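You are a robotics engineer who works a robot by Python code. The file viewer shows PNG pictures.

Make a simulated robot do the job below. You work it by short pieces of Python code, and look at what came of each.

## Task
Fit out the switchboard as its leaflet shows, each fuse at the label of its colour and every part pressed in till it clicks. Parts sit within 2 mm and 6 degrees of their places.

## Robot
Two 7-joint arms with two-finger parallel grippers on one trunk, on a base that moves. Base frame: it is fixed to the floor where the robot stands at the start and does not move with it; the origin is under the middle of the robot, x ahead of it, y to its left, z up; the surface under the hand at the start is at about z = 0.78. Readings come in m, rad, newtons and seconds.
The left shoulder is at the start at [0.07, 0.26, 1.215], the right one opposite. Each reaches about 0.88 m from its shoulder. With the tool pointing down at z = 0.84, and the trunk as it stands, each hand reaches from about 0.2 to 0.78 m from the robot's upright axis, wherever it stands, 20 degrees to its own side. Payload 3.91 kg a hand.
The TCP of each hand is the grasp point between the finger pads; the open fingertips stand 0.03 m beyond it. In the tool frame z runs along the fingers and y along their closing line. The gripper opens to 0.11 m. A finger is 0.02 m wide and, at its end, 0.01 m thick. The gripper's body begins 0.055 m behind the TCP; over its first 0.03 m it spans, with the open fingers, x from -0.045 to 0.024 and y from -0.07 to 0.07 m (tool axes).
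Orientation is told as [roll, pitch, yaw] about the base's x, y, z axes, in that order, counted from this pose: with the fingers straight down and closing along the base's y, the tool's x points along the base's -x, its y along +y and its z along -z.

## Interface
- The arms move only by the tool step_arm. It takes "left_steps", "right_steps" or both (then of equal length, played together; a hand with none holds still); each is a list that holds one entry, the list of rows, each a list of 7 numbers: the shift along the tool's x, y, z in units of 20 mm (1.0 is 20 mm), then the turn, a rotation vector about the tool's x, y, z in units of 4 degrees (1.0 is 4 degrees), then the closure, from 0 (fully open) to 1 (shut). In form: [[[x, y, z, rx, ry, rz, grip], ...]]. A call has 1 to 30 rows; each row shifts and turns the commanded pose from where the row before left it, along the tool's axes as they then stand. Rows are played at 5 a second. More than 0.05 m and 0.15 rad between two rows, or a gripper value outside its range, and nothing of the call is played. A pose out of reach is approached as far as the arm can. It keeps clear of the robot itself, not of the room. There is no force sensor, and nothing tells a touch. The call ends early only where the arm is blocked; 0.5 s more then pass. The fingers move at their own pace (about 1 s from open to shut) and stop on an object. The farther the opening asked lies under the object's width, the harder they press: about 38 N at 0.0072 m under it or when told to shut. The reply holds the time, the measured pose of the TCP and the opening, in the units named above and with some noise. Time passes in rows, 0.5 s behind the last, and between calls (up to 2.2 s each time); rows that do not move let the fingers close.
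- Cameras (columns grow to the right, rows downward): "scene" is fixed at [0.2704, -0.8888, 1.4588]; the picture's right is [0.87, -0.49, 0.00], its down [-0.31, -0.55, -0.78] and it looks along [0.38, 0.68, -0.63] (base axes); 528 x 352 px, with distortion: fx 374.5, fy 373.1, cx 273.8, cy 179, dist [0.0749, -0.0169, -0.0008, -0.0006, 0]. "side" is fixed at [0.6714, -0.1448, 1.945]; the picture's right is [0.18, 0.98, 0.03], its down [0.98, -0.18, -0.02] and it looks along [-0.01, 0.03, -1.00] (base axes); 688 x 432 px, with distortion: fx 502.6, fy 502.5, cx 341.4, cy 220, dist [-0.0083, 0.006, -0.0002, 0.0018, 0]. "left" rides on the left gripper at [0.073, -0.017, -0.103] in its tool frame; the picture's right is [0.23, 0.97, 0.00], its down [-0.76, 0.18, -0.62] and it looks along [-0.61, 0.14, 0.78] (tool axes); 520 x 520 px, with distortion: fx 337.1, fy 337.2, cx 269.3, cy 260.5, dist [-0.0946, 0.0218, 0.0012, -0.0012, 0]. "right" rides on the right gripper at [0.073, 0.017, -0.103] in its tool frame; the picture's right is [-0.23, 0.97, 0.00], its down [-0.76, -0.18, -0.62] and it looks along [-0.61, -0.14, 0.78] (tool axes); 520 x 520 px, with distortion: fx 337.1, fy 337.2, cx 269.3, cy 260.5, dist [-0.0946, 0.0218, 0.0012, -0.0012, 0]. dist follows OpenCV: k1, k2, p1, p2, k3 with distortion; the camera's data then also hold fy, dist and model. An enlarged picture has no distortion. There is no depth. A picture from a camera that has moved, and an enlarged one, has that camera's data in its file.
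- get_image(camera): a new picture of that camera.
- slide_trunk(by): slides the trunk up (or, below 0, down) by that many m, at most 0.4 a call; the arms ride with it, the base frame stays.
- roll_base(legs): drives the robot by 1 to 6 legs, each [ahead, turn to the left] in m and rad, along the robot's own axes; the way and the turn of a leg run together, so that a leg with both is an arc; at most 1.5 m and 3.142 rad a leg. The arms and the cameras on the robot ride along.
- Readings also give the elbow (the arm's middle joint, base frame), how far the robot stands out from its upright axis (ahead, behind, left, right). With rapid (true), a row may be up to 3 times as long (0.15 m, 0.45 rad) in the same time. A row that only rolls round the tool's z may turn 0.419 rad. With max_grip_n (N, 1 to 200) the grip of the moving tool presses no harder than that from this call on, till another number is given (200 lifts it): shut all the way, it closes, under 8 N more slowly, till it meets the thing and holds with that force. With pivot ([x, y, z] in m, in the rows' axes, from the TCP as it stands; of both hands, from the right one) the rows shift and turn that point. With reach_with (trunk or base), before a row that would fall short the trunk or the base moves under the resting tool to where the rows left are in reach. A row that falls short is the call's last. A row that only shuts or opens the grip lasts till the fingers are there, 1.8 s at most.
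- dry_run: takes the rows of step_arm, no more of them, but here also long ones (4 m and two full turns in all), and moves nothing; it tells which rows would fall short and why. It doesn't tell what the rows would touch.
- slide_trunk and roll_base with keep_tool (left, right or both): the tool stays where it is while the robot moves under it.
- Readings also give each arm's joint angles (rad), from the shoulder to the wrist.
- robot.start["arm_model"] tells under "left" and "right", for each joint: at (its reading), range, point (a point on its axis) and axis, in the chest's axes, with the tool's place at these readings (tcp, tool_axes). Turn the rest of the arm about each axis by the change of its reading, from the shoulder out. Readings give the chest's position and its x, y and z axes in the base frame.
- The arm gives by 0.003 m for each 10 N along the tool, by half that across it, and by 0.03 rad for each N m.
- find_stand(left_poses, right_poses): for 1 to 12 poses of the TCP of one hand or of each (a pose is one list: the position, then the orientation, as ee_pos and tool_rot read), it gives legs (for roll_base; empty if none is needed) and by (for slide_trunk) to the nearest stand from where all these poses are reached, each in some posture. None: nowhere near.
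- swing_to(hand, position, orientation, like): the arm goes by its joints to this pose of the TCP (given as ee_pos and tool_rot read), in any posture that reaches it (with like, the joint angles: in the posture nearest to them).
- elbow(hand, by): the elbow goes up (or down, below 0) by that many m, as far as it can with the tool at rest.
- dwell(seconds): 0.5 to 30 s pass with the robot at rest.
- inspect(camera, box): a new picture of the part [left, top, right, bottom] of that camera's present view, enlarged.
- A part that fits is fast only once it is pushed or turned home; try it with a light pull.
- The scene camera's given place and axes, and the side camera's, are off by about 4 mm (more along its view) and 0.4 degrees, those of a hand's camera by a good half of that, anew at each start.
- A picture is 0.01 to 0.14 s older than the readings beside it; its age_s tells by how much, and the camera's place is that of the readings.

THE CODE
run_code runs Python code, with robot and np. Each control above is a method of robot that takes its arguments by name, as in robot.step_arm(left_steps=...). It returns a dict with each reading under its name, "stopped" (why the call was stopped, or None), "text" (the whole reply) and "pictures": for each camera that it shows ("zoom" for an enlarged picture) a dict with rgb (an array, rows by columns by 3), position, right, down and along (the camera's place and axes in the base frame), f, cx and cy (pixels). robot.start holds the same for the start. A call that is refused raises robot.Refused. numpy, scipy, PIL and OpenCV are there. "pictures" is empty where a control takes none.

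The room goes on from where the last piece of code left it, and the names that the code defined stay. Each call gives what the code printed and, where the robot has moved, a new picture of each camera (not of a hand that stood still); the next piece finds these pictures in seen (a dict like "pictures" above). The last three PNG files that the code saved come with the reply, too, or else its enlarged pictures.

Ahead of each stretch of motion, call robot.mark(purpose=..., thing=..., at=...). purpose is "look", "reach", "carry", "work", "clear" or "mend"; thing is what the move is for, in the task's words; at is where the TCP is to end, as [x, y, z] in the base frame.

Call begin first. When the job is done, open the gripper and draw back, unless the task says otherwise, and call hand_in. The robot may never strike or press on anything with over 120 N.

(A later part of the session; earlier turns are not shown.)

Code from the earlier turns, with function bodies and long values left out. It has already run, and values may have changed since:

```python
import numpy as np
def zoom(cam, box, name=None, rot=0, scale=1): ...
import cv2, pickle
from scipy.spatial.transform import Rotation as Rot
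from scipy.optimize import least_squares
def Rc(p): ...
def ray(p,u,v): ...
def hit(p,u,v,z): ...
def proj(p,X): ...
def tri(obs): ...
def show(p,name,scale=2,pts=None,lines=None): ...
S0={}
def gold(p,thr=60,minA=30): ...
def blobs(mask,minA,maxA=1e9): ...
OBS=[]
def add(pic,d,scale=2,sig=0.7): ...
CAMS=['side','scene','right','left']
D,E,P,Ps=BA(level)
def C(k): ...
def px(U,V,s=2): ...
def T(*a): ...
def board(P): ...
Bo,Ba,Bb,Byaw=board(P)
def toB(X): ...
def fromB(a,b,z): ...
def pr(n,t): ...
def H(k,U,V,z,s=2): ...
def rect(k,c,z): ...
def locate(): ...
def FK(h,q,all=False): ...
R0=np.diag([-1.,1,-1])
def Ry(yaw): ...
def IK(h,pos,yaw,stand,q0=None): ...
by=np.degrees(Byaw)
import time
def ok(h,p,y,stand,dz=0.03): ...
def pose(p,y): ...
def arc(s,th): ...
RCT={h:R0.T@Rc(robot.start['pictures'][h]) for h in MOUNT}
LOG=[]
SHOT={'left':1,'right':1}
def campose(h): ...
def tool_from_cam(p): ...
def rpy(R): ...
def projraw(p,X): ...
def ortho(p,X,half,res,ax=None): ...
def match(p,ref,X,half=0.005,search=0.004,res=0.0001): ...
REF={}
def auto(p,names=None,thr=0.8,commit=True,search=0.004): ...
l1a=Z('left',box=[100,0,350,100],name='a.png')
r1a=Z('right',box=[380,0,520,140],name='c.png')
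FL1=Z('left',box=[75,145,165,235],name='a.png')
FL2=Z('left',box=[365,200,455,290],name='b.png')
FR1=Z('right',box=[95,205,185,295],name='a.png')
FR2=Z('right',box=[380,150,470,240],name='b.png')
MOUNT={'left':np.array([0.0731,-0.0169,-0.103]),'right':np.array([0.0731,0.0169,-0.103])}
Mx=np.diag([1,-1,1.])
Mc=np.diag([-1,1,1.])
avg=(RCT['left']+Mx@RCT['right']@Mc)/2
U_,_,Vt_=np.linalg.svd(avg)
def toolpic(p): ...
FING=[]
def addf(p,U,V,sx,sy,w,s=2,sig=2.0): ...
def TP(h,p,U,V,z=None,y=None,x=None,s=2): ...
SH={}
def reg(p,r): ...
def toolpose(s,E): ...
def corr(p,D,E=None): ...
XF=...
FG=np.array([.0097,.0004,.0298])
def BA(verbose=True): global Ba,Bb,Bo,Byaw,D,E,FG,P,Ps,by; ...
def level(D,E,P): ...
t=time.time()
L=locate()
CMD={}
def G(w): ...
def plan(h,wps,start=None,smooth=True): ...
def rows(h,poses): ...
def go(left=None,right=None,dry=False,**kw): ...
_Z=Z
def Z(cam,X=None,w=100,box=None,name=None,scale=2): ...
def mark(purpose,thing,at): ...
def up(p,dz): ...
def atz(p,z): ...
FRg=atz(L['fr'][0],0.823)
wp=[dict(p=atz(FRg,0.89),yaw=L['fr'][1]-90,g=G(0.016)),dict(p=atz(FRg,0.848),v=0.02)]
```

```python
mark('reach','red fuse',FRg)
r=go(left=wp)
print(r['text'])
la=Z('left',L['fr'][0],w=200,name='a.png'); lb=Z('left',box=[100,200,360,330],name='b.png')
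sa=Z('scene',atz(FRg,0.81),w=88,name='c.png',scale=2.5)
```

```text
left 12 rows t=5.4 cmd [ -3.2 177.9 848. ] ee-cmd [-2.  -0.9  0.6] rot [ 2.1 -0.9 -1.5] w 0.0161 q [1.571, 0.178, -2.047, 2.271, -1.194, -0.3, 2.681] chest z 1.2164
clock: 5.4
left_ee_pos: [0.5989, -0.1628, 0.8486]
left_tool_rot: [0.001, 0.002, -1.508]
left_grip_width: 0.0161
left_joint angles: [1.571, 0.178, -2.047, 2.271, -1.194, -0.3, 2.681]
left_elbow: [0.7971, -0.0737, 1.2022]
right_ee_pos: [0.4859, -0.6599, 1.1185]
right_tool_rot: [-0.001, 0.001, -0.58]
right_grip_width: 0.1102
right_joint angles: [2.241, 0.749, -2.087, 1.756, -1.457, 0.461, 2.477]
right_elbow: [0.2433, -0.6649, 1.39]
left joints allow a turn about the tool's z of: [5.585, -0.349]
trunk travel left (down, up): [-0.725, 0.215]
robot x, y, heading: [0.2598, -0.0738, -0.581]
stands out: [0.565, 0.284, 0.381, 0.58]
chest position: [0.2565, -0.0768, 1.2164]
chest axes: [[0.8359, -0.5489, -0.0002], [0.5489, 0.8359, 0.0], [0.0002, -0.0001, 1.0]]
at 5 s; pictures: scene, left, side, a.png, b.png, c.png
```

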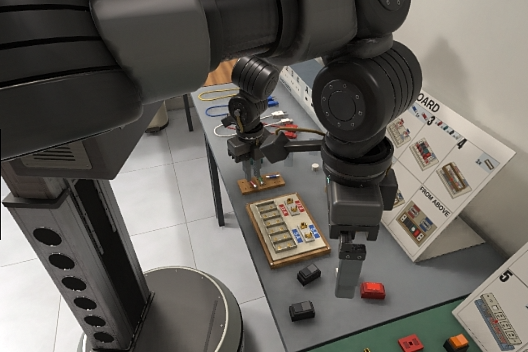

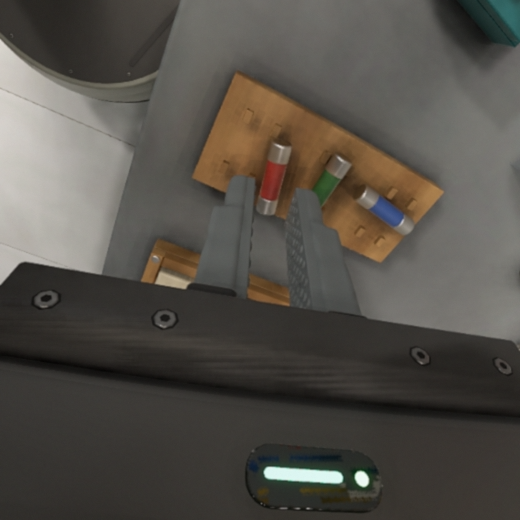

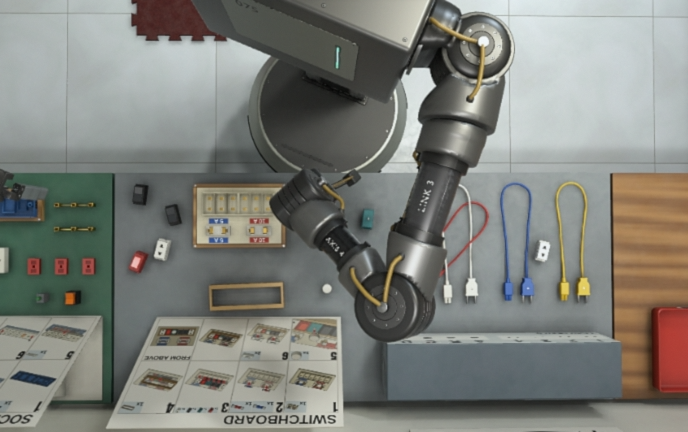

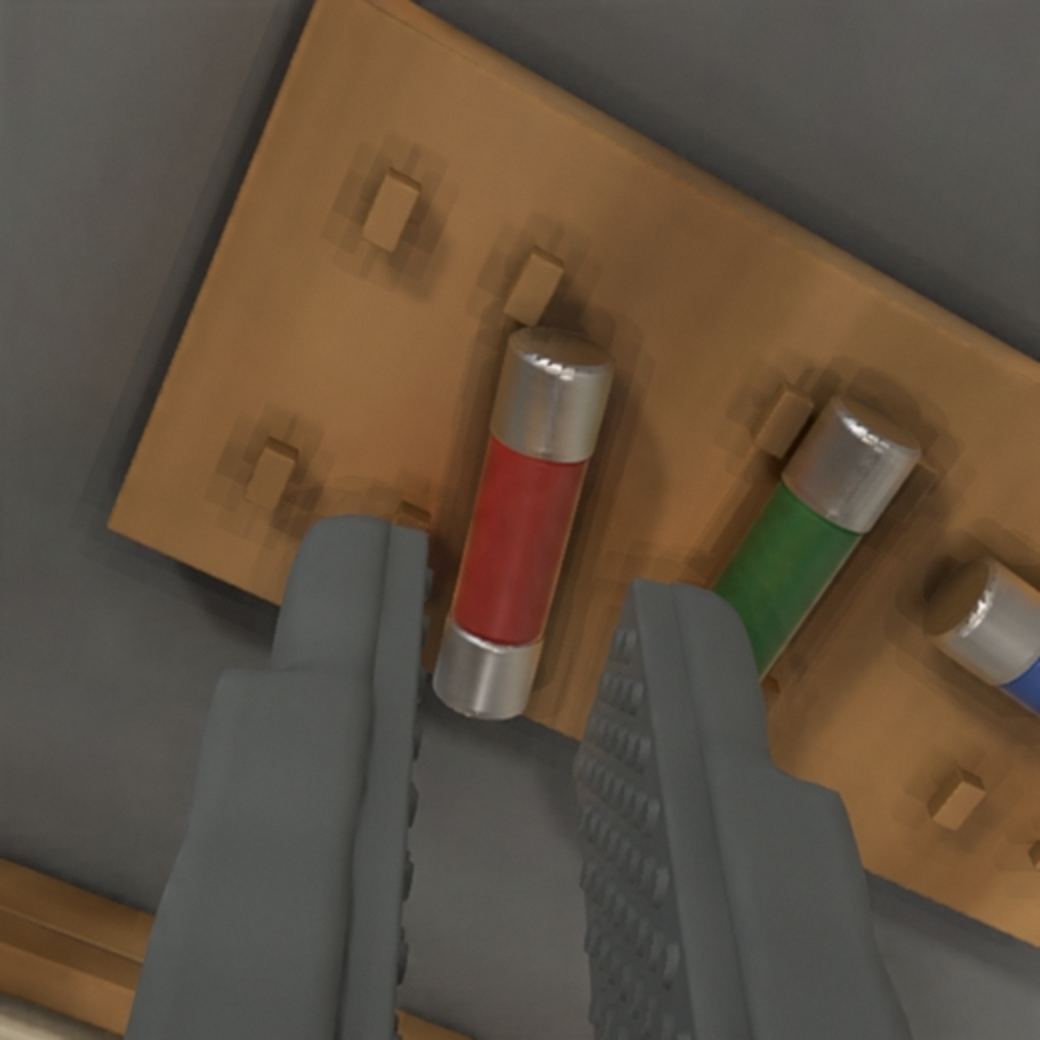

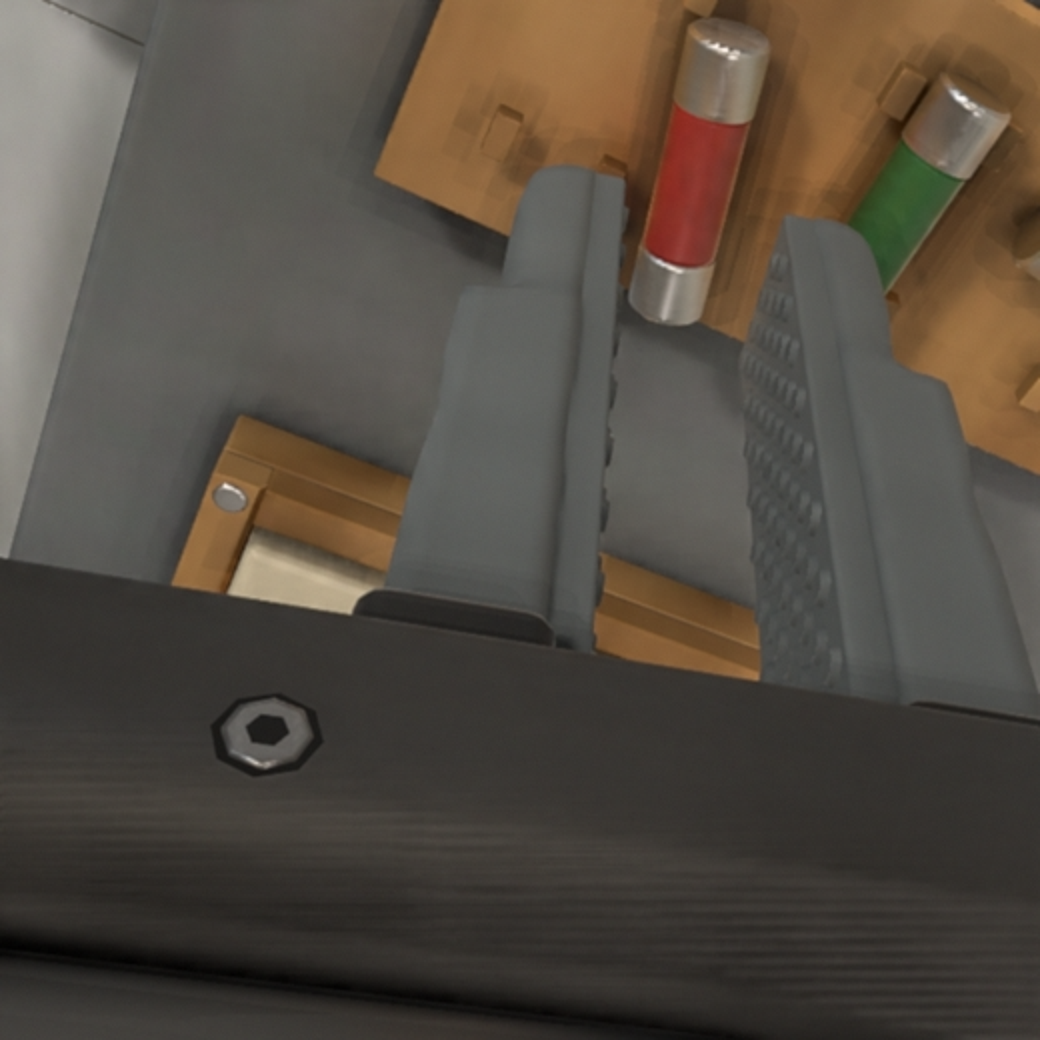

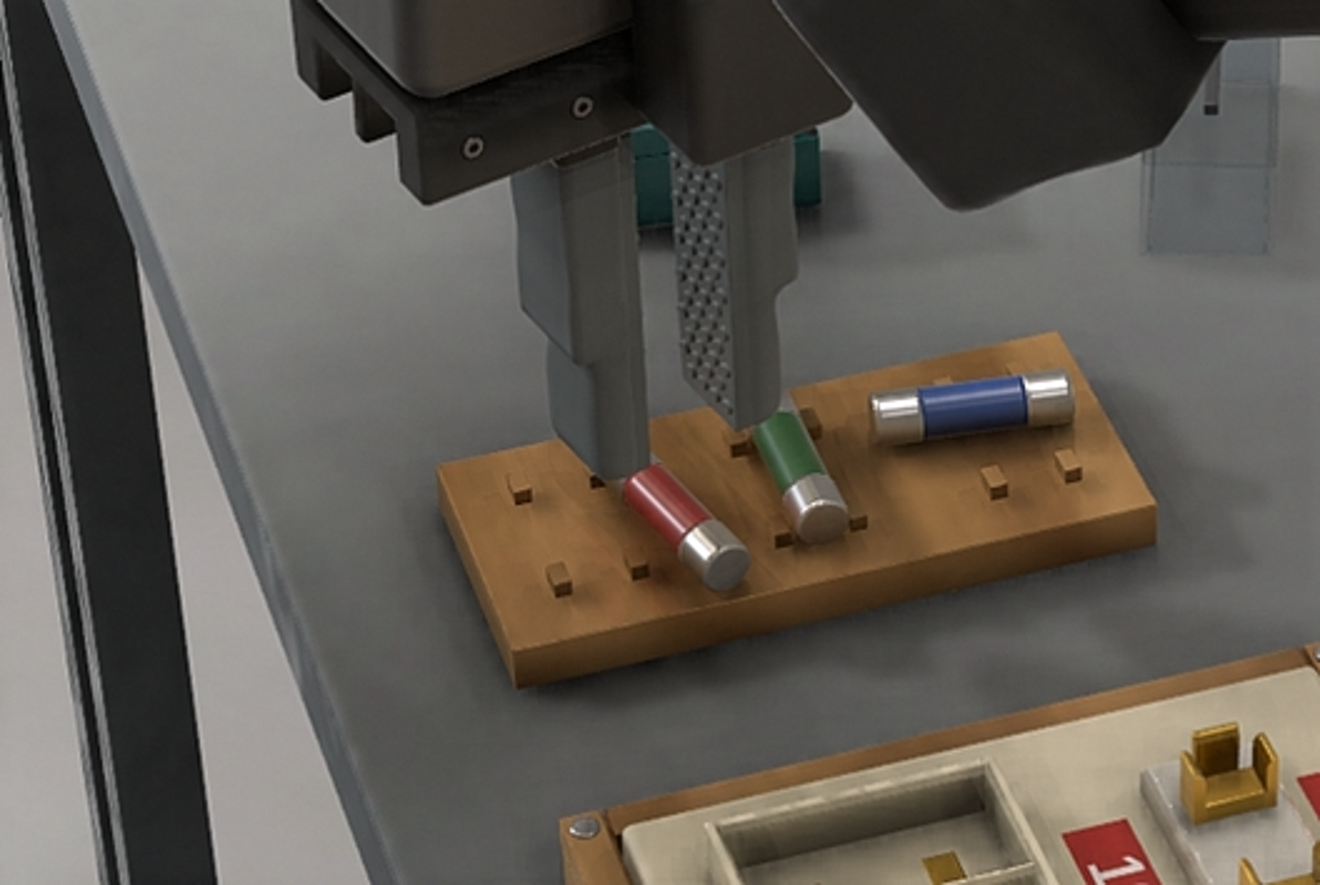

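```python
lc=Z('left',box=[180,30,460,310],name='a.png',scale=2.5)
ld=Z('left',box=[220,150,330,260],name='b.png')
auto(lb,['sLn'])
```

```text
left2 {}
at 5 s; pictures: a.png, b.png
```

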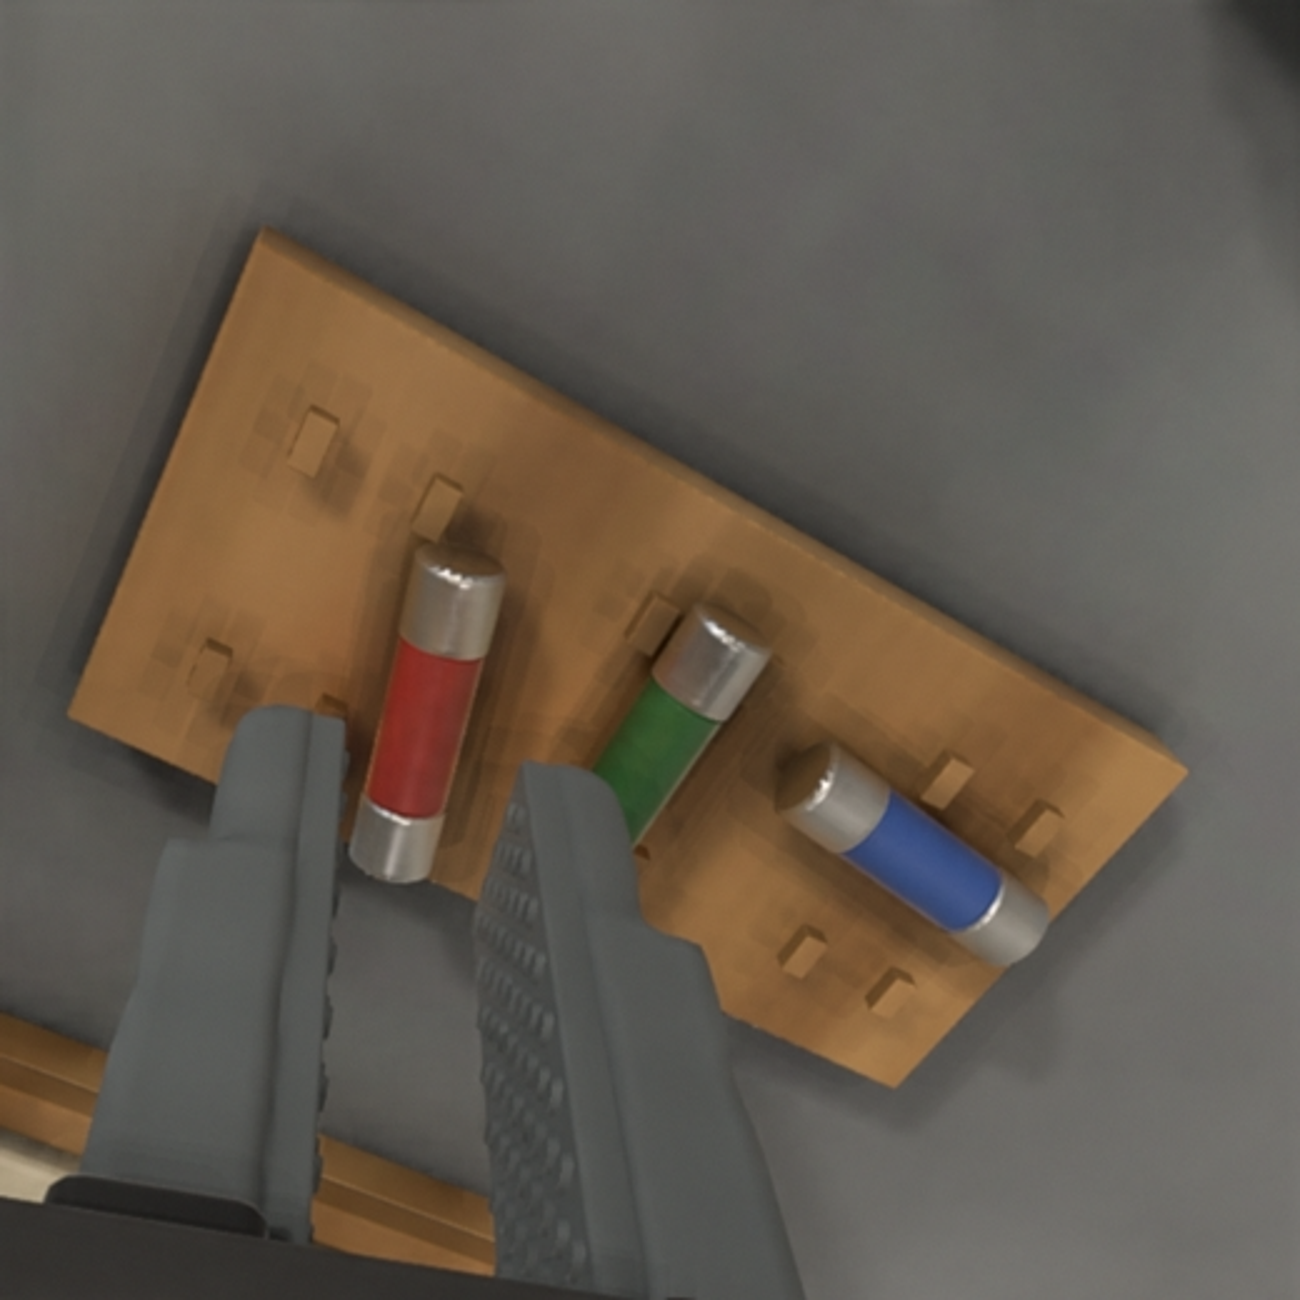

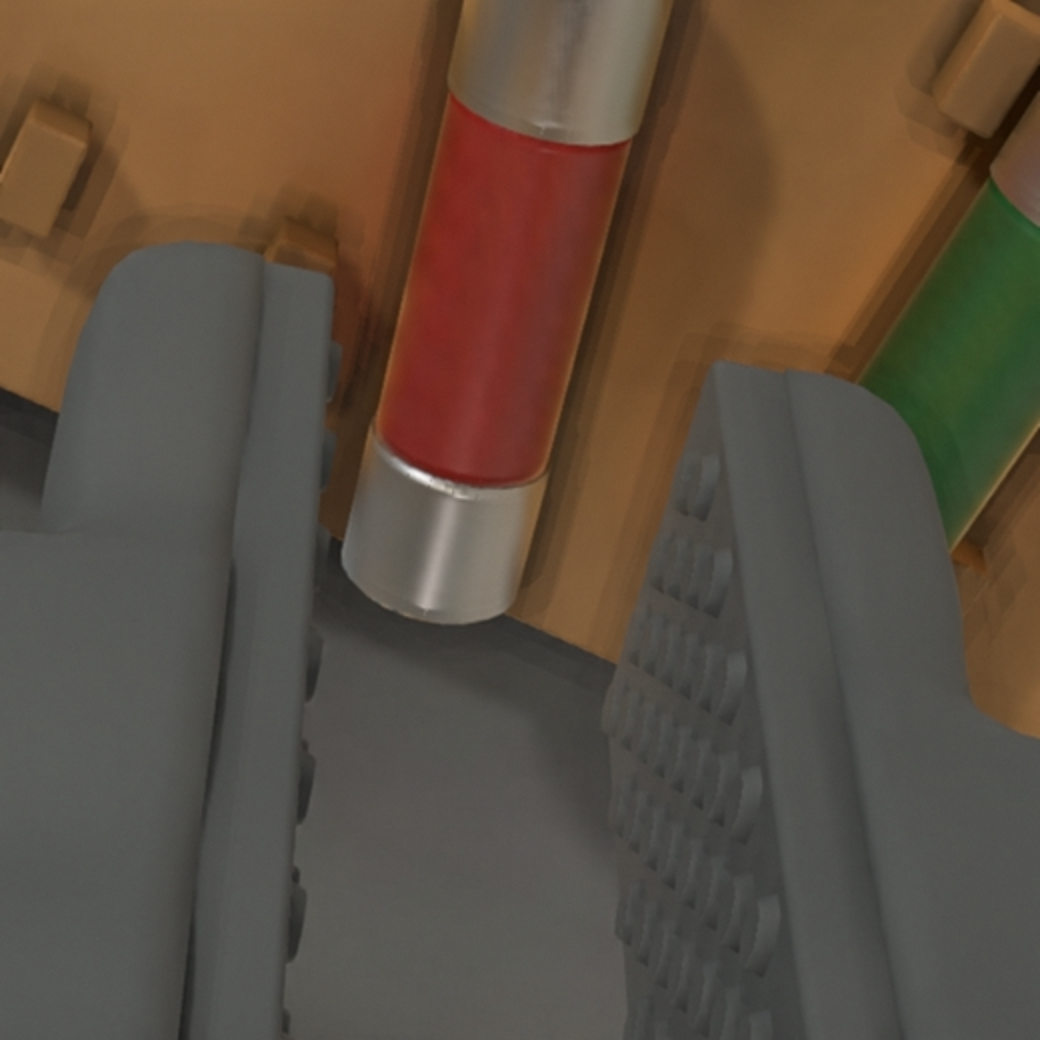

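```python
add(lc,{'t_nR':(68,714),'t_nL':(258,240),'t_fL':(1190,771),'t_fR':(897,1088)},2.5,0.7)
add(lc,{'g1':(313,446),'g2':(437,513),'g3':(210,675),'g4':(946,783),'g5':(1038,832),'g6':(804,955),'g7':(891,996)},2.5,1.0)
add('side_fuse',{'g1':(436,167.5),'g2':(436,244),'g3':(290,167.5),'g4':(437,606),'g5':(437.5,682),'g6':(290.5,606),'g7':(291,682)},2,0.6)
add(sa,{'g1':(518,482),'g3':(558,573),'g6':(993,477),'g7':(1068,460),'t_nR':(514,657),'t_nL':(436,466),'t_fR':(1157,507),'t_fL':(1057,332)},2.5,0.7)
add(lb,{'sLn':(229,497)},2,0.8)
addf(ld,334,277,1,-1,.016);addf(ld,714,361,1,1,.016);addf(ld,601,715,-1,1,.016,sig=3)
XF.append((sa,)+px(735,431,2.5)+('left2',-1,1,.016,0.8))
BA()
def now(h): return toolpose(h+str(SHOT[h]),E)
t,R=now('left'); print('tool',toB(t),rpy(R),'cmd',toB(CMD['left']['p']),rpy(CMD['left']['R']))
for n in ['g1','g2','g3','g4','g6','t_nR']: print(n,toB(P[n]))
def fuse_lines(c,yaw,r=0.005,Lh=0.019,rings=(-0.019,-0.0102,0.0102,0.019)):
    ax=np.array([np.cos(np.radians(yaw)),np.sin(np.radians(yaw)),0]); n=np.cross([0,0,1],ax); th=np.linspace(0,2*np.pi,40)
    return [c+ax*s+r*(np.cos(th)[:,None]*n+np.sin(th)[:,None]*np.array([0,0,1])) for s in rings]
zf=P['t_nR'][2]+0.005
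fr=rect('side_fuse',[(226,291),(416,243),(428,292),(238,341)],zf); fb=rect('side_fuse',[(378,514),(428,519),(402,716),(352,711)],zf)
print(toB(fr[0]),fr[1],toB(fb[0]),fb[1])
show(lc,'a.png',2.5,lines=[proj(C(lc),l) for l in fuse_lines(fr[0],fr[1]+90)+fuse_lines(fb[0],fb[1])])
show(S0['side_fuse'],'b.png',2,lines=[proj(C('side_fuse'),l) for l in fuse_lines(fr[0],fr[1]+90)+fuse_lines(fb[0],fb[1])])
```

```text
cost 51.3 n 515 FG [ 9.7019  0.7939 29.8054]
side [-1.11 -1.73  1.5   0.76 -3.16  2.46] +- [2.06 2.31 1.45 2.02 1.83 1.02]
scene [-2.17  2.01 -0.65  0.84 -4.   11.09] +- [1.03 0.99 1.21 1.06 1.14 1.19]
right [-0.19 -0.68 -1.3  -3.33 -2.54  3.87] +- [0.24 0.26 0.34 1.43 1.28 0.89]
left [-0.89  2.04  0.34 -0.75  1.17  0.02] +- [0.26 0.3  0.34 1.83 1.48 0.94]
left0 [-0.36  0.36  0.2   0.23  0.07 -0.33] ee-cam [-0.2 -1.5 -1.9  0.4  2.3  1.3]
left1 [ 0.11  0.41  0.54  0.2  -0.02  0.26] ee-cam [-1.1 -2.6  0.5  0.7 -0.6 -0.7]
left2 [ 0.41 -0.61 -0.17 -0.14  0.28  0.24] ee-cam [-0.8 -0.2 -0.1  3.5 -0.2 -2.4]
right0 [-0.3  -0.11 -0.28 -0.06 -0.05 -0.05] ee-cam [-0.4 -2.  -2.3 -0.6 -0.3  0.3]
right1 [ 0.38 -0.02 -0.15 -0.07 -0.12 -0.21] ee-cam [ 1.4 -0.1  0.2 -0.7  1.4  1.4]
resid t_nR scene0 [-0.498 -2.369]
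board [ 0.5714 -0.3377  0.8005] -10.556649086977098 +- [0.4471 0.4083 0.5757] pitch 26.374216165776676
tool [ -4.0767 176.6168 848.4867] [ 0.0005  0.0001 -1.5066] cmd [ -2.9194 177.8381 848.    ] [ 0.      0.     -1.5065]
g1 [-27.187  198.8031 793.5229]
g2 [-12.5292 198.7408 793.4576]
g3 [-27.15   170.9292 793.61  ]
g4 [ 56.7281 198.8057 793.0762]
g6 [ 56.6128 170.9153 793.252 ]
t_nR [-39.7632 157.057  789.8208]
[ -3.3055 177.9604 794.8208] 3.677860212615713 [ 58.437  189.8811 794.8208] -18.056261070318346
at 5 s; pictures: a.png, b.png
```

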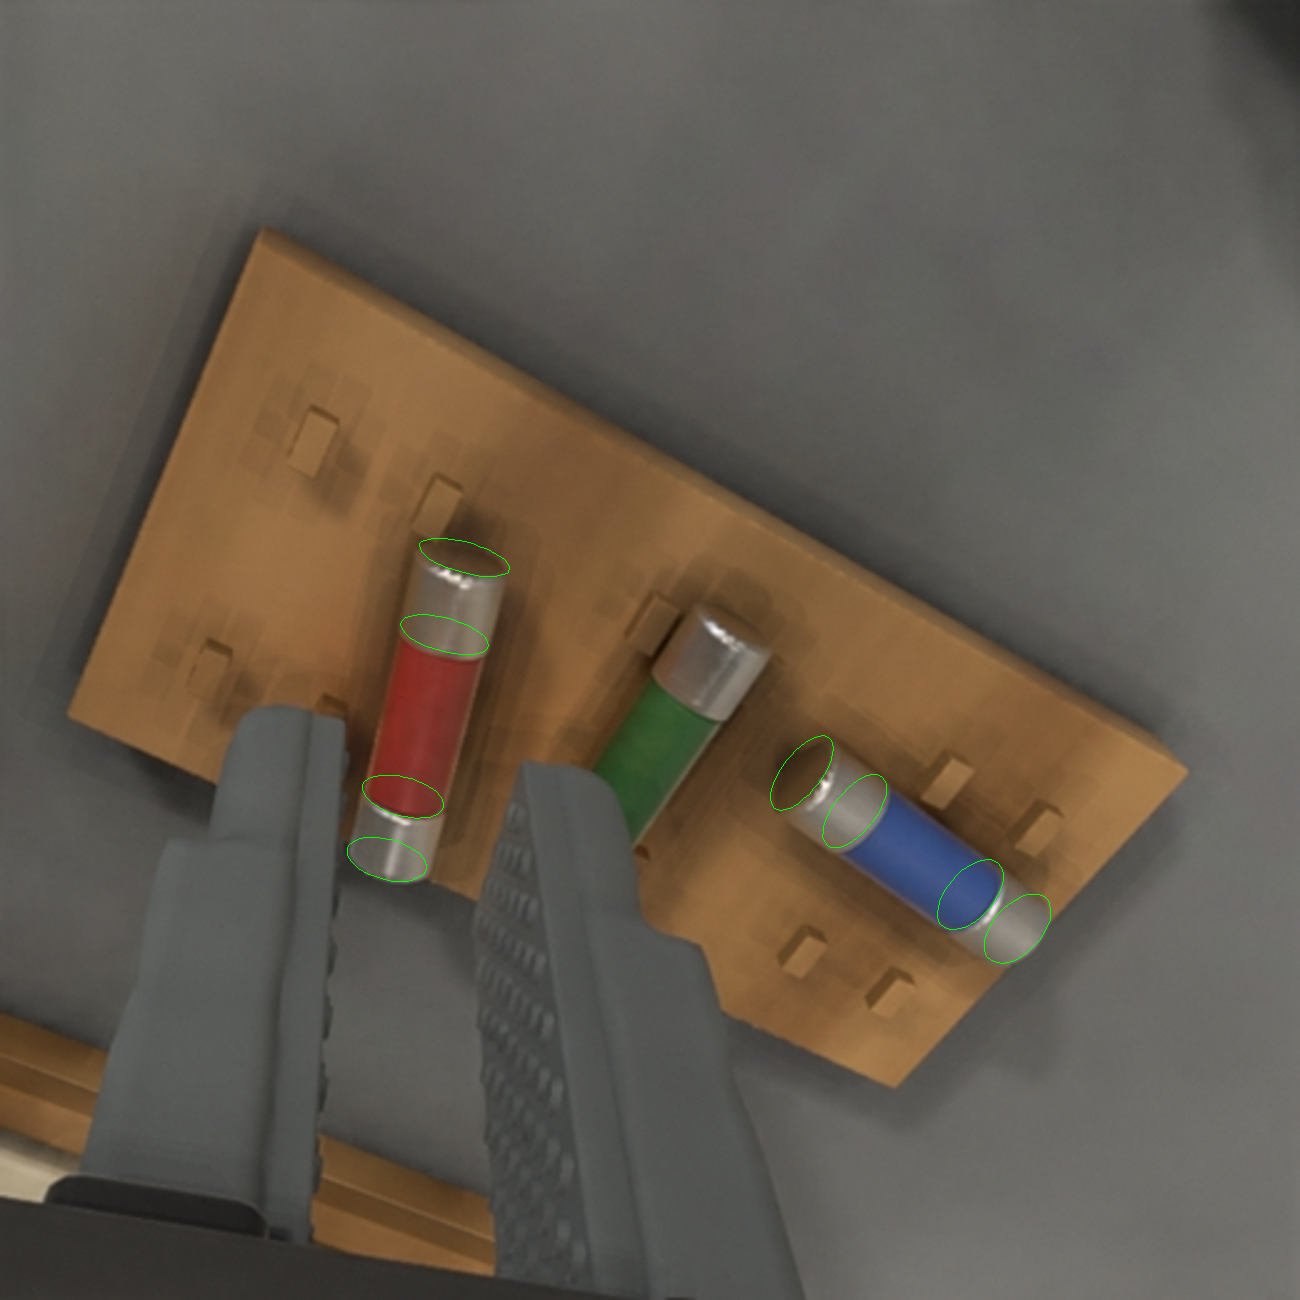

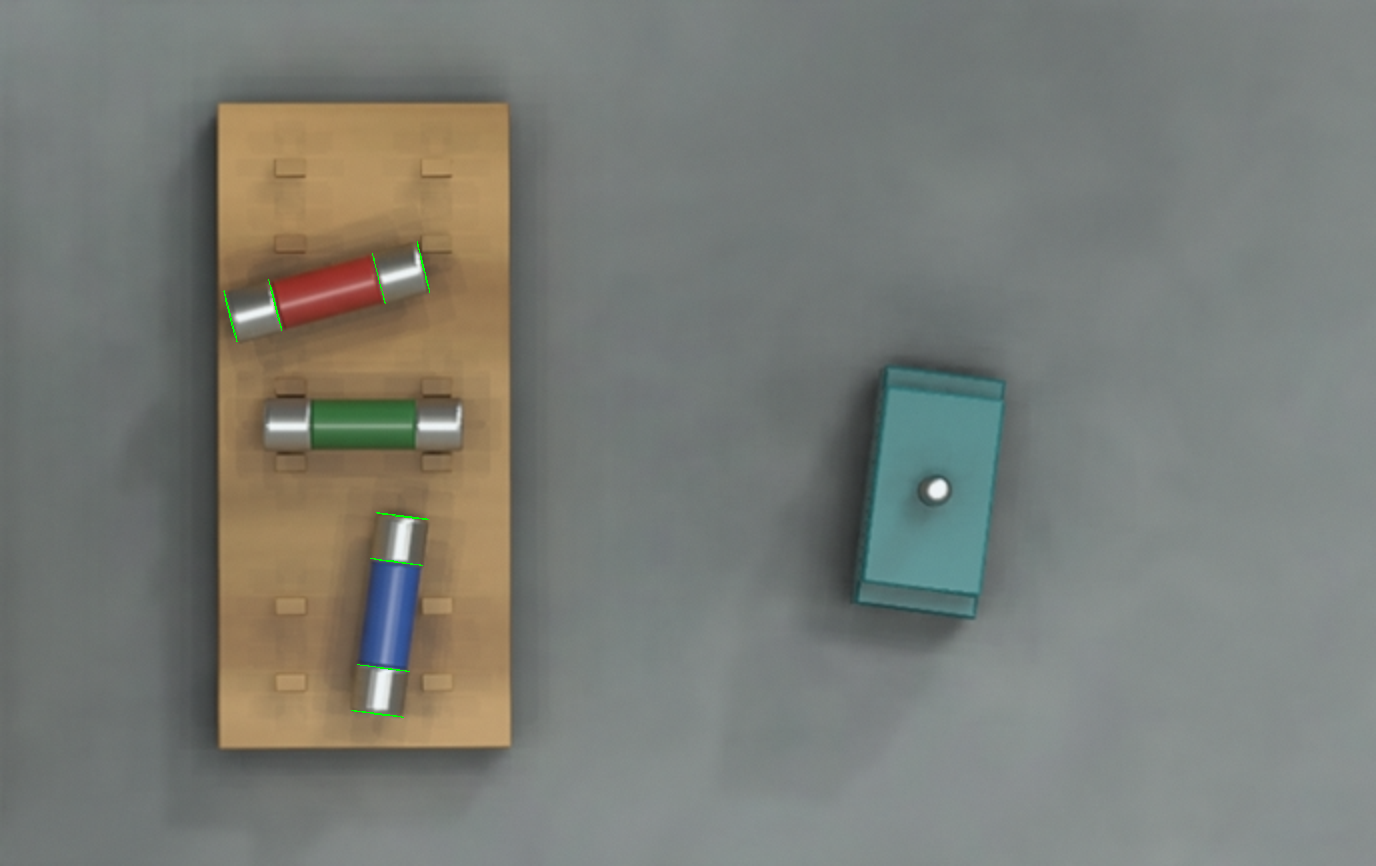

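```python
def sync(h):
    t,R=now(h); print('sync',h,np.round(toB(t)-toB(CMD[h]['p']),2),'rot err',np.round(Rot.from_matrix(R@CMD[h]['R'].T).as_rotvec()*1000,1)); CMD[h]['p']=t.copy()
sync('left')
FRg=fromB(-3.7,178.0,823.1)
mark('reach','red fuse',FRg)
r=go(left=[dict(p=FRg,v=0.009,hold=1),dict(g=1.0,hold=1)],max_grip_n=25)
w=r['left_grip_width']
if 0.006<w<0.0115:
    HR=fromB(61.1,46.25,854.5)
    mark('carry','red fuse',HR)
    r=go(left=[dict(p=atz(FRg,0.848),v=0.013),dict(p=fromB(10,150,868),yaw=fr[1]-93,v=0.03),dict(p=fromB(56,56,868),yaw=by-90,v=0.035),dict(p=HR,v=0.012)])
    la=Z('left',fromB(61,46,815),w=130,name='a.png'); lb=Z('left',box=[120,20,420,320],name='b.png',scale=2.5)
    sa=Z('scene',fromB(61,46,820),w=88,name='c.png',scale=2.5)
```

```text
sync left [-1.16 -1.22  0.49] rot err [ 0.2 -0.5 -0. ]
left 7 rows t=7.6 cmd [ -3.7 178.  823.1] ee-cmd [ 2.3 -1.8  1.4] rot [ 1.9  1.1 -1.4] w 0.0089 q [1.515, 0.19, -2.07, 2.218, -1.182, -0.344, 2.62] chest z 1.2164
left 11 rows t=10.2 cmd [ 61.1  46.2 854.5] ee-cmd [ 0.3 -0.5 -0.8] rot [ 2.8 -1.5  5. ] w 0.0089 q [1.611, 0.0, -1.998, 1.726, -1.147, -0.023, 2.112] chest z 1.2152
at 10 s; pictures: scene, left, side, a.png, b.png, c.png
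```

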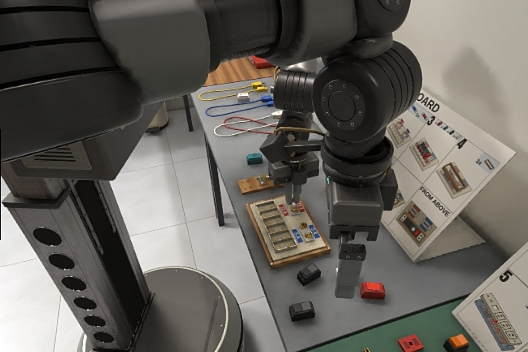

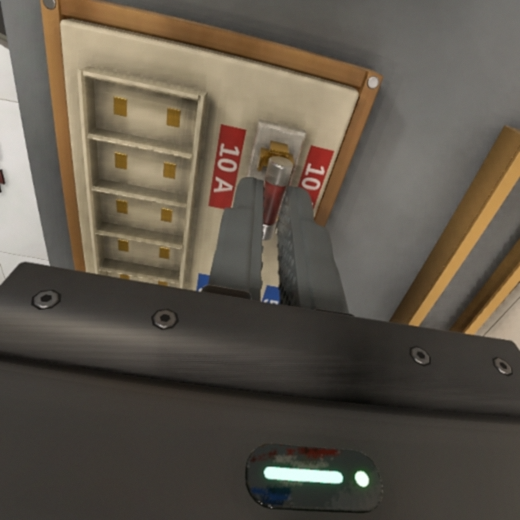

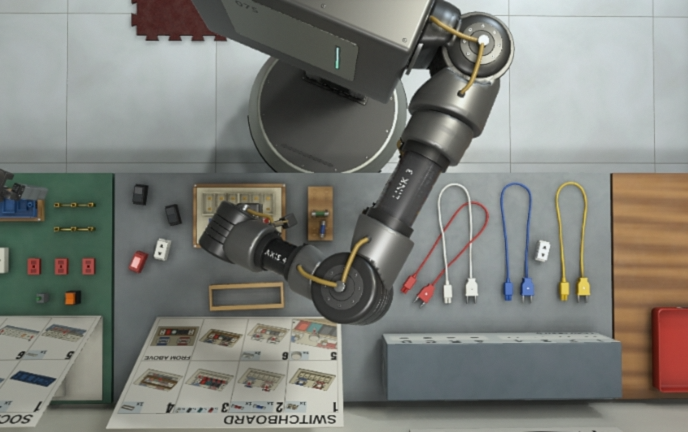

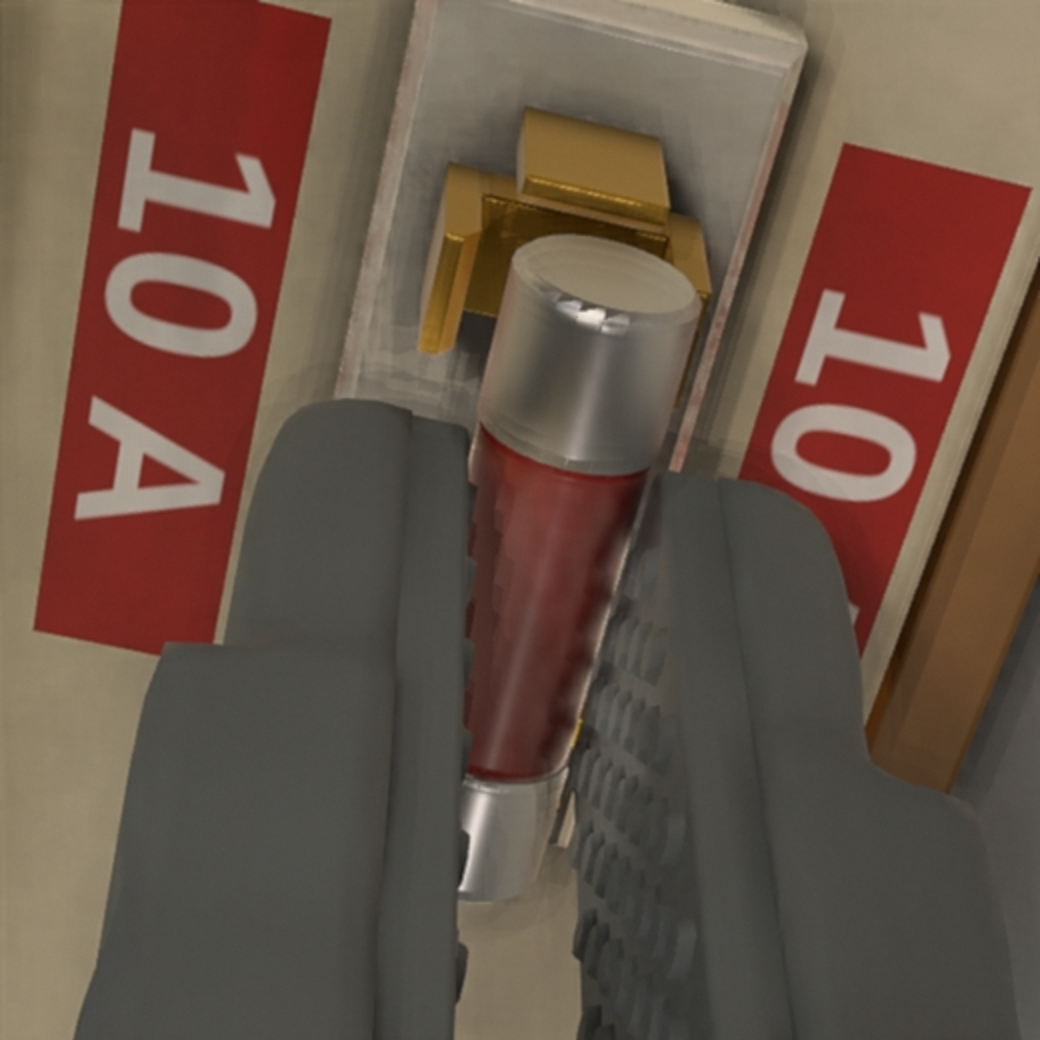

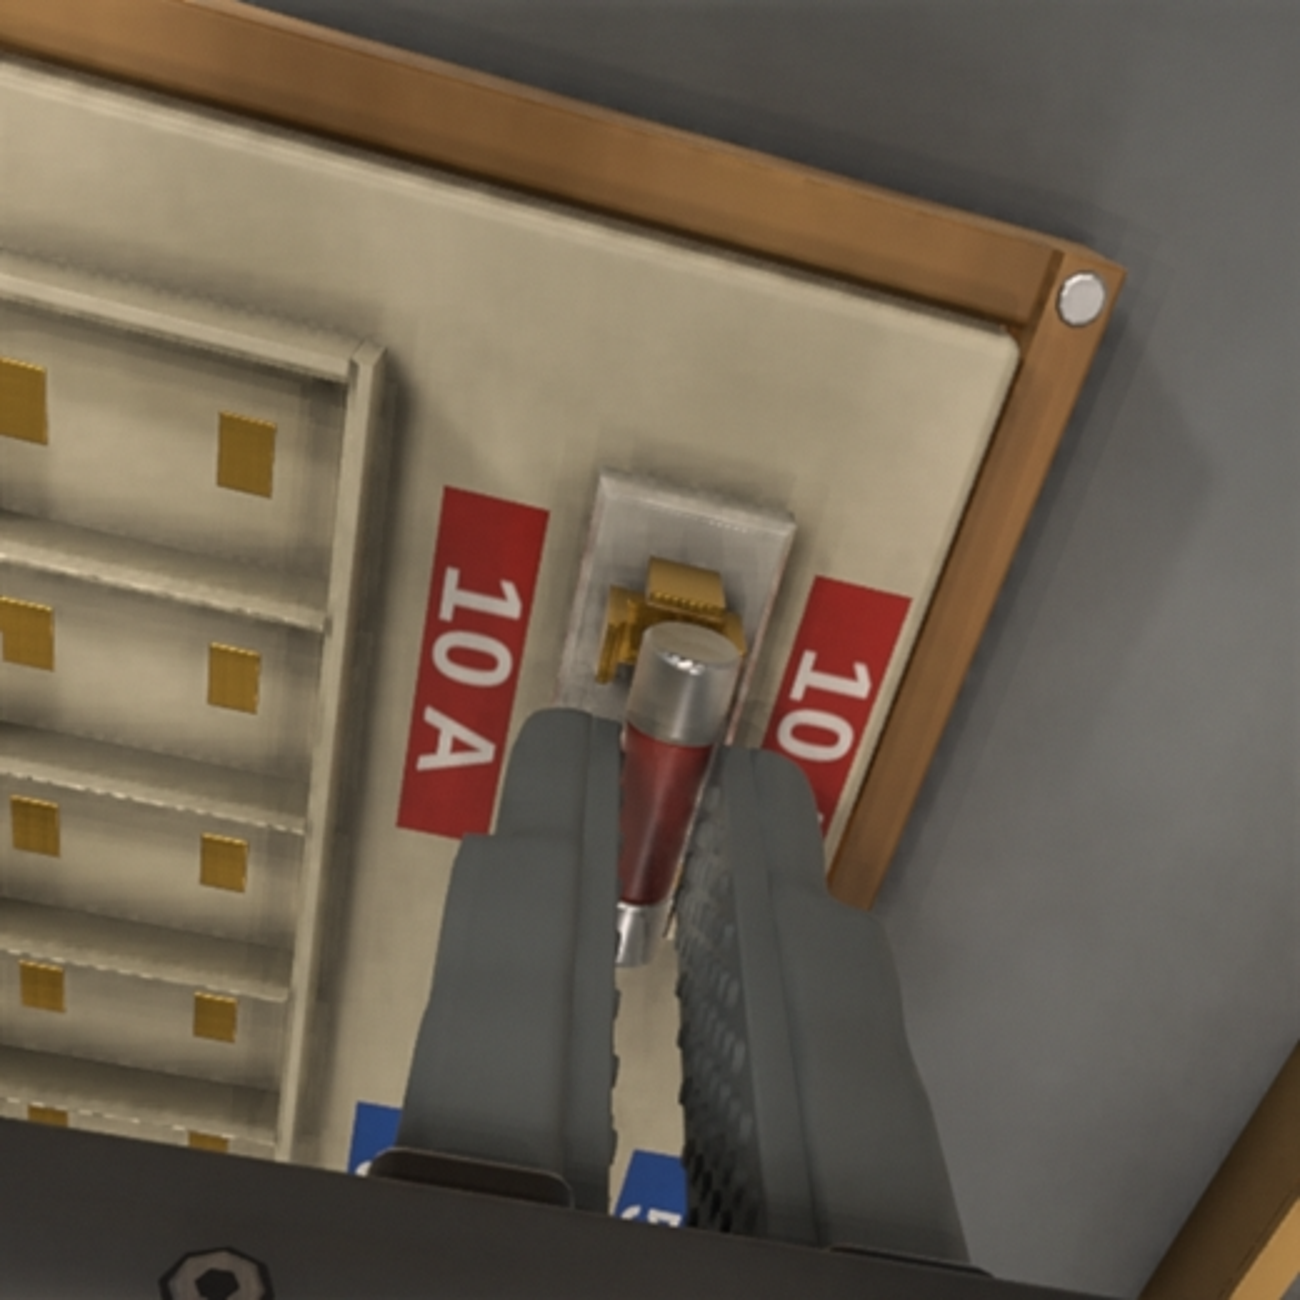

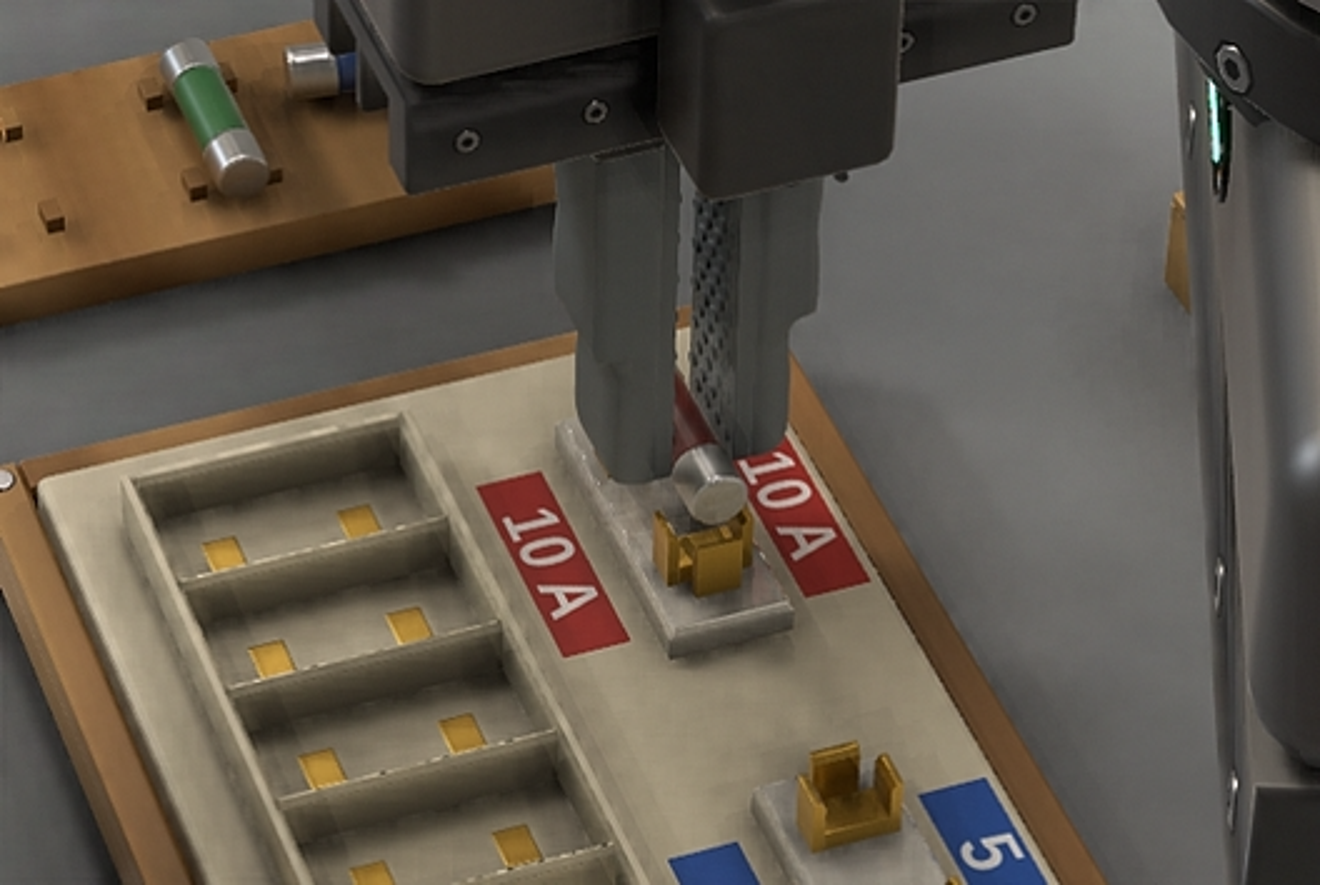

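```python
# label corners and letters as planar marks
zb=P['Lrn'][2]
new={'Lrn10':(950,516),'LrnA':(864,516),'Lrf10':(950,742),'LrfA':(864,742),'Lbn5':(460,517),'LbnA':(397,517),'Lbf5':(460,743),'LbfA':(397,743),
 'lrf_nR':(795.5,711),'lrf_nL':(1026.5,710.5),'lrf_fR':(795.5,772.5),'lrf_fL':(1026.5,772),'lbf_nR':(308.5,712),'lbf_nL':(541,712),'lbf_fR':(308.5,774),'lbf_fL':(541,774)}
for n,(U,V) in new.items():
    P[n]=H('side_board',U,V,zb); REF[n]=(S0['side_board'],0.005 if n[0]=='L' else 0.002); add('side_board',{n:(U,V)},2,0.3)
for n in ['lb_nR','lb_nL','lb_fR','lb_fL','lr_nR','lr_nL','lr_fR','lr_fL']: REF[n]=(S0['side_board'],0.002)
def match(p,ref,X,half=0.005,search=0.004,res=0.0001,Xref=None):
    pc=corr(p,D,E); Xr=X if Xref is None else Xref
    if (np.array(X)-pc['position'])@pc['along']<=0 or not ortho(pc,X,half,res*10)[1]: return None
    t,_=ortho(corr(ref,D,E),Xr,half,res); s,_=ortho(pc,X,half+search,res)
    m=cv2.matchTemplate(cv2.GaussianBlur(s,(0,0),2).astype(np.float32),cv2.GaussianBlur(t,(0,0),1).astype(np.float32),cv2.TM_CCOEFF_NORMED)
    i,j=np.unravel_index(m.argmax(),m.shape); n=(m.shape[0]-1)/2
    if i in(0,m.shape[0]-1) or j in (0,m.shape[1]-1): return None
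    di=0.5*(m[i-1,j]-m[i+1,j])/(m[i-1,j]-2*m[i,j]+m[i+1,j]); dj=0.5*(m[i,j-1]-m[i,j+1])/(m[i,j-1]-2*m[i,j]+m[i,j+1])
    off=-(i+di-n)*res*Ba-(j+dj-n)*res*Bb
    return proj(pc,np.array(X)+off)[0],float(m[i,j]),np.array([off@Ba,off@Bb])*1000
def xref(n):  # the mark's place as the reference picture has it
    o=[o for o in OBS if o[0]==n and o[1] is REF[n][0]][0]; return hit(corr(o[1],D,E),o[2],o[3],P[n][2])
def auto(p,names=None,thr=0.85,commit=True,search=0.004,quiet=False):
    res=[]
    for n in (names or REF):
        ref,half=REF[n]; m=match(p,ref,P[n],half,search,Xref=xref(n))
        if m is None or m[1]<thr: continue
        dist=np.linalg.norm(P[n]-p['position']); sig=max(0.3,0.0001*p['f']/dist); res.append((n,m,sig))
    if len(res)>=3:
        med=np.median([m[2] for _,m,_ in res],0); res=[x for x in res if np.linalg.norm(x[1][2]-med)<0.9]
    if not quiet: print(p['shot'],{n:(np.round(m[2],2).tolist(),round(m[1],2)) for n,m,_ in res})
    ob=[(n,p,m[0][0],m[0][1],sig) for n,m,sig in res]
    if commit: OBS.extend(ob)
    return ob
for k in ['scene_board','right_board']: auto(S0[k],list(new),quiet=True)
le=Z('left',box=[40,0,240,200]); lf=Z('left',box=[70,140,250,320])
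auto(lb);auto(le);auto(la)
LBL=[n for n in REF if n[0] in 'lL']
_level=level
def level(D,E,P):
    z=np.array([P[n][2] for n in LBL if n in P]); return np.concatenate([_level(D,E,P),(z-z.mean())/0.0001])
t=time.time();BA();print(time.time()-t)
t,R=now('left'); print('tool',toB(t),rpy(R),'cmd',toB(CMD['left']['p']),rpy(CMD['left']['R']))
print('label z',np.mean([P[n][2] for n in LBL]))
```

```text
left4 {'p3f': ([-0.86, 0.13], 0.86), 'p3n': ([-0.89, -0.1], 0.88), 'sLf': ([-0.8, 0.27], 0.97), 'Lrn': ([-0.86, 0.26], 0.99), 'Lrn10': ([-0.84, 0.23], 0.99), 'LrnA': ([-0.83, 0.23], 1.0), 'Lrf10': ([-0.86, 0.29], 0.99), 'lrf_nL': ([-0.8, 0.22], 0.99), 'lrf_fL': ([-1.01, 0.25], 0.99), 'lbf_nL': ([-0.75, 0.34], 0.98), 'lb_nL': ([-0.83, 0.1], 0.99), 'lr_nR': ([-1.04, 0.3], 1.0), 'lr_nL': ([-0.91, 0.21], 0.99), 'lr_fL': ([-0.87, 0.02], 0.99)}
left4 {'Lrn': ([-0.8, 0.22], 0.99), 'LrnA': ([-0.76, 0.19], 1.0), 'lr_nL': ([-0.85, 0.21], 0.99)}
left4 {'Lrn': ([-0.77, 0.19], 0.99), 'Lrn10': ([-0.77, 0.18], 0.99), 'LrnA': ([-0.75, 0.17], 0.99), 'Lrf10': ([-0.78, 0.23], 0.99), 'lrf_nL': ([-0.77, 0.25], 0.98), 'lr_nR': ([-0.91, 0.17], 0.99)}
cost 64.9 n 691 FG [ 9.7018  0.8002 29.8059]
side [-1.22 -1.9   1.65  0.82 -3.03  2.28] +- [1.97 2.24 1.41 1.94 1.74 0.98]
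scene [-2.2   1.87 -0.59  0.7  -4.18 11.16] +- [0.96 0.88 1.18 0.92 1.03 1.06]
right [-0.2  -0.65 -1.33 -3.17 -2.46  3.68] +- [0.22 0.24 0.34 1.28 1.2  0.87]
left [-0.95  2.08  0.34 -0.5   1.54  0.38] +- [0.24 0.26 0.33 1.49 1.34 0.89]
left0 [-0.44  0.34  0.24  0.18  0.07 -0.32] ee-cam [-0.2 -1.5 -1.9  0.4  2.3  1.3]
left1 [-0.01  0.44  0.54  0.12  0.07  0.45] ee-cam [-1.1 -2.6  0.5  0.7 -0.6 -0.7]
left2 [ 0.21 -0.53 -0.16 -0.14  0.33  0.29] ee-cam [-0.8 -0.2 -0.1  3.5 -0.2 -2.4]
left4 [ 0.56 -0.29 -0.06 -0.06 -0.29 -0.3 ] ee-cam [ 0.3 -0.5  0.1  1.3  0.2 -0.8]
right0 [-0.39  0.03 -0.27 -0.1  -0.07  0.  ] ee-cam [-0.4 -2.  -2.3 -0.6 -0.3  0.3]
right1 [ 0.33  0.06 -0.17 -0.03 -0.1  -0.2 ] ee-cam [ 1.4 -0.1  0.2 -0.7  1.4  1.4]
resid t_nR scene0 [-0.5421 -2.3884]
board [ 0.5712 -0.3376  0.8006] -10.543852447048785 +- [0.3761 0.3555 0.5159] pitch 26.369247289572563
10.854916095733643
tool [ 62.0285  45.6443 853.5917] [ 0.0015  0.0024 -1.7499] cmd [ 61.2988  46.148  854.5   ] [ 0.     0.    -1.755]
label z 0.8007082788811685
at 10 s; pictures: 077_zoom.png, 078_zoom.png
```

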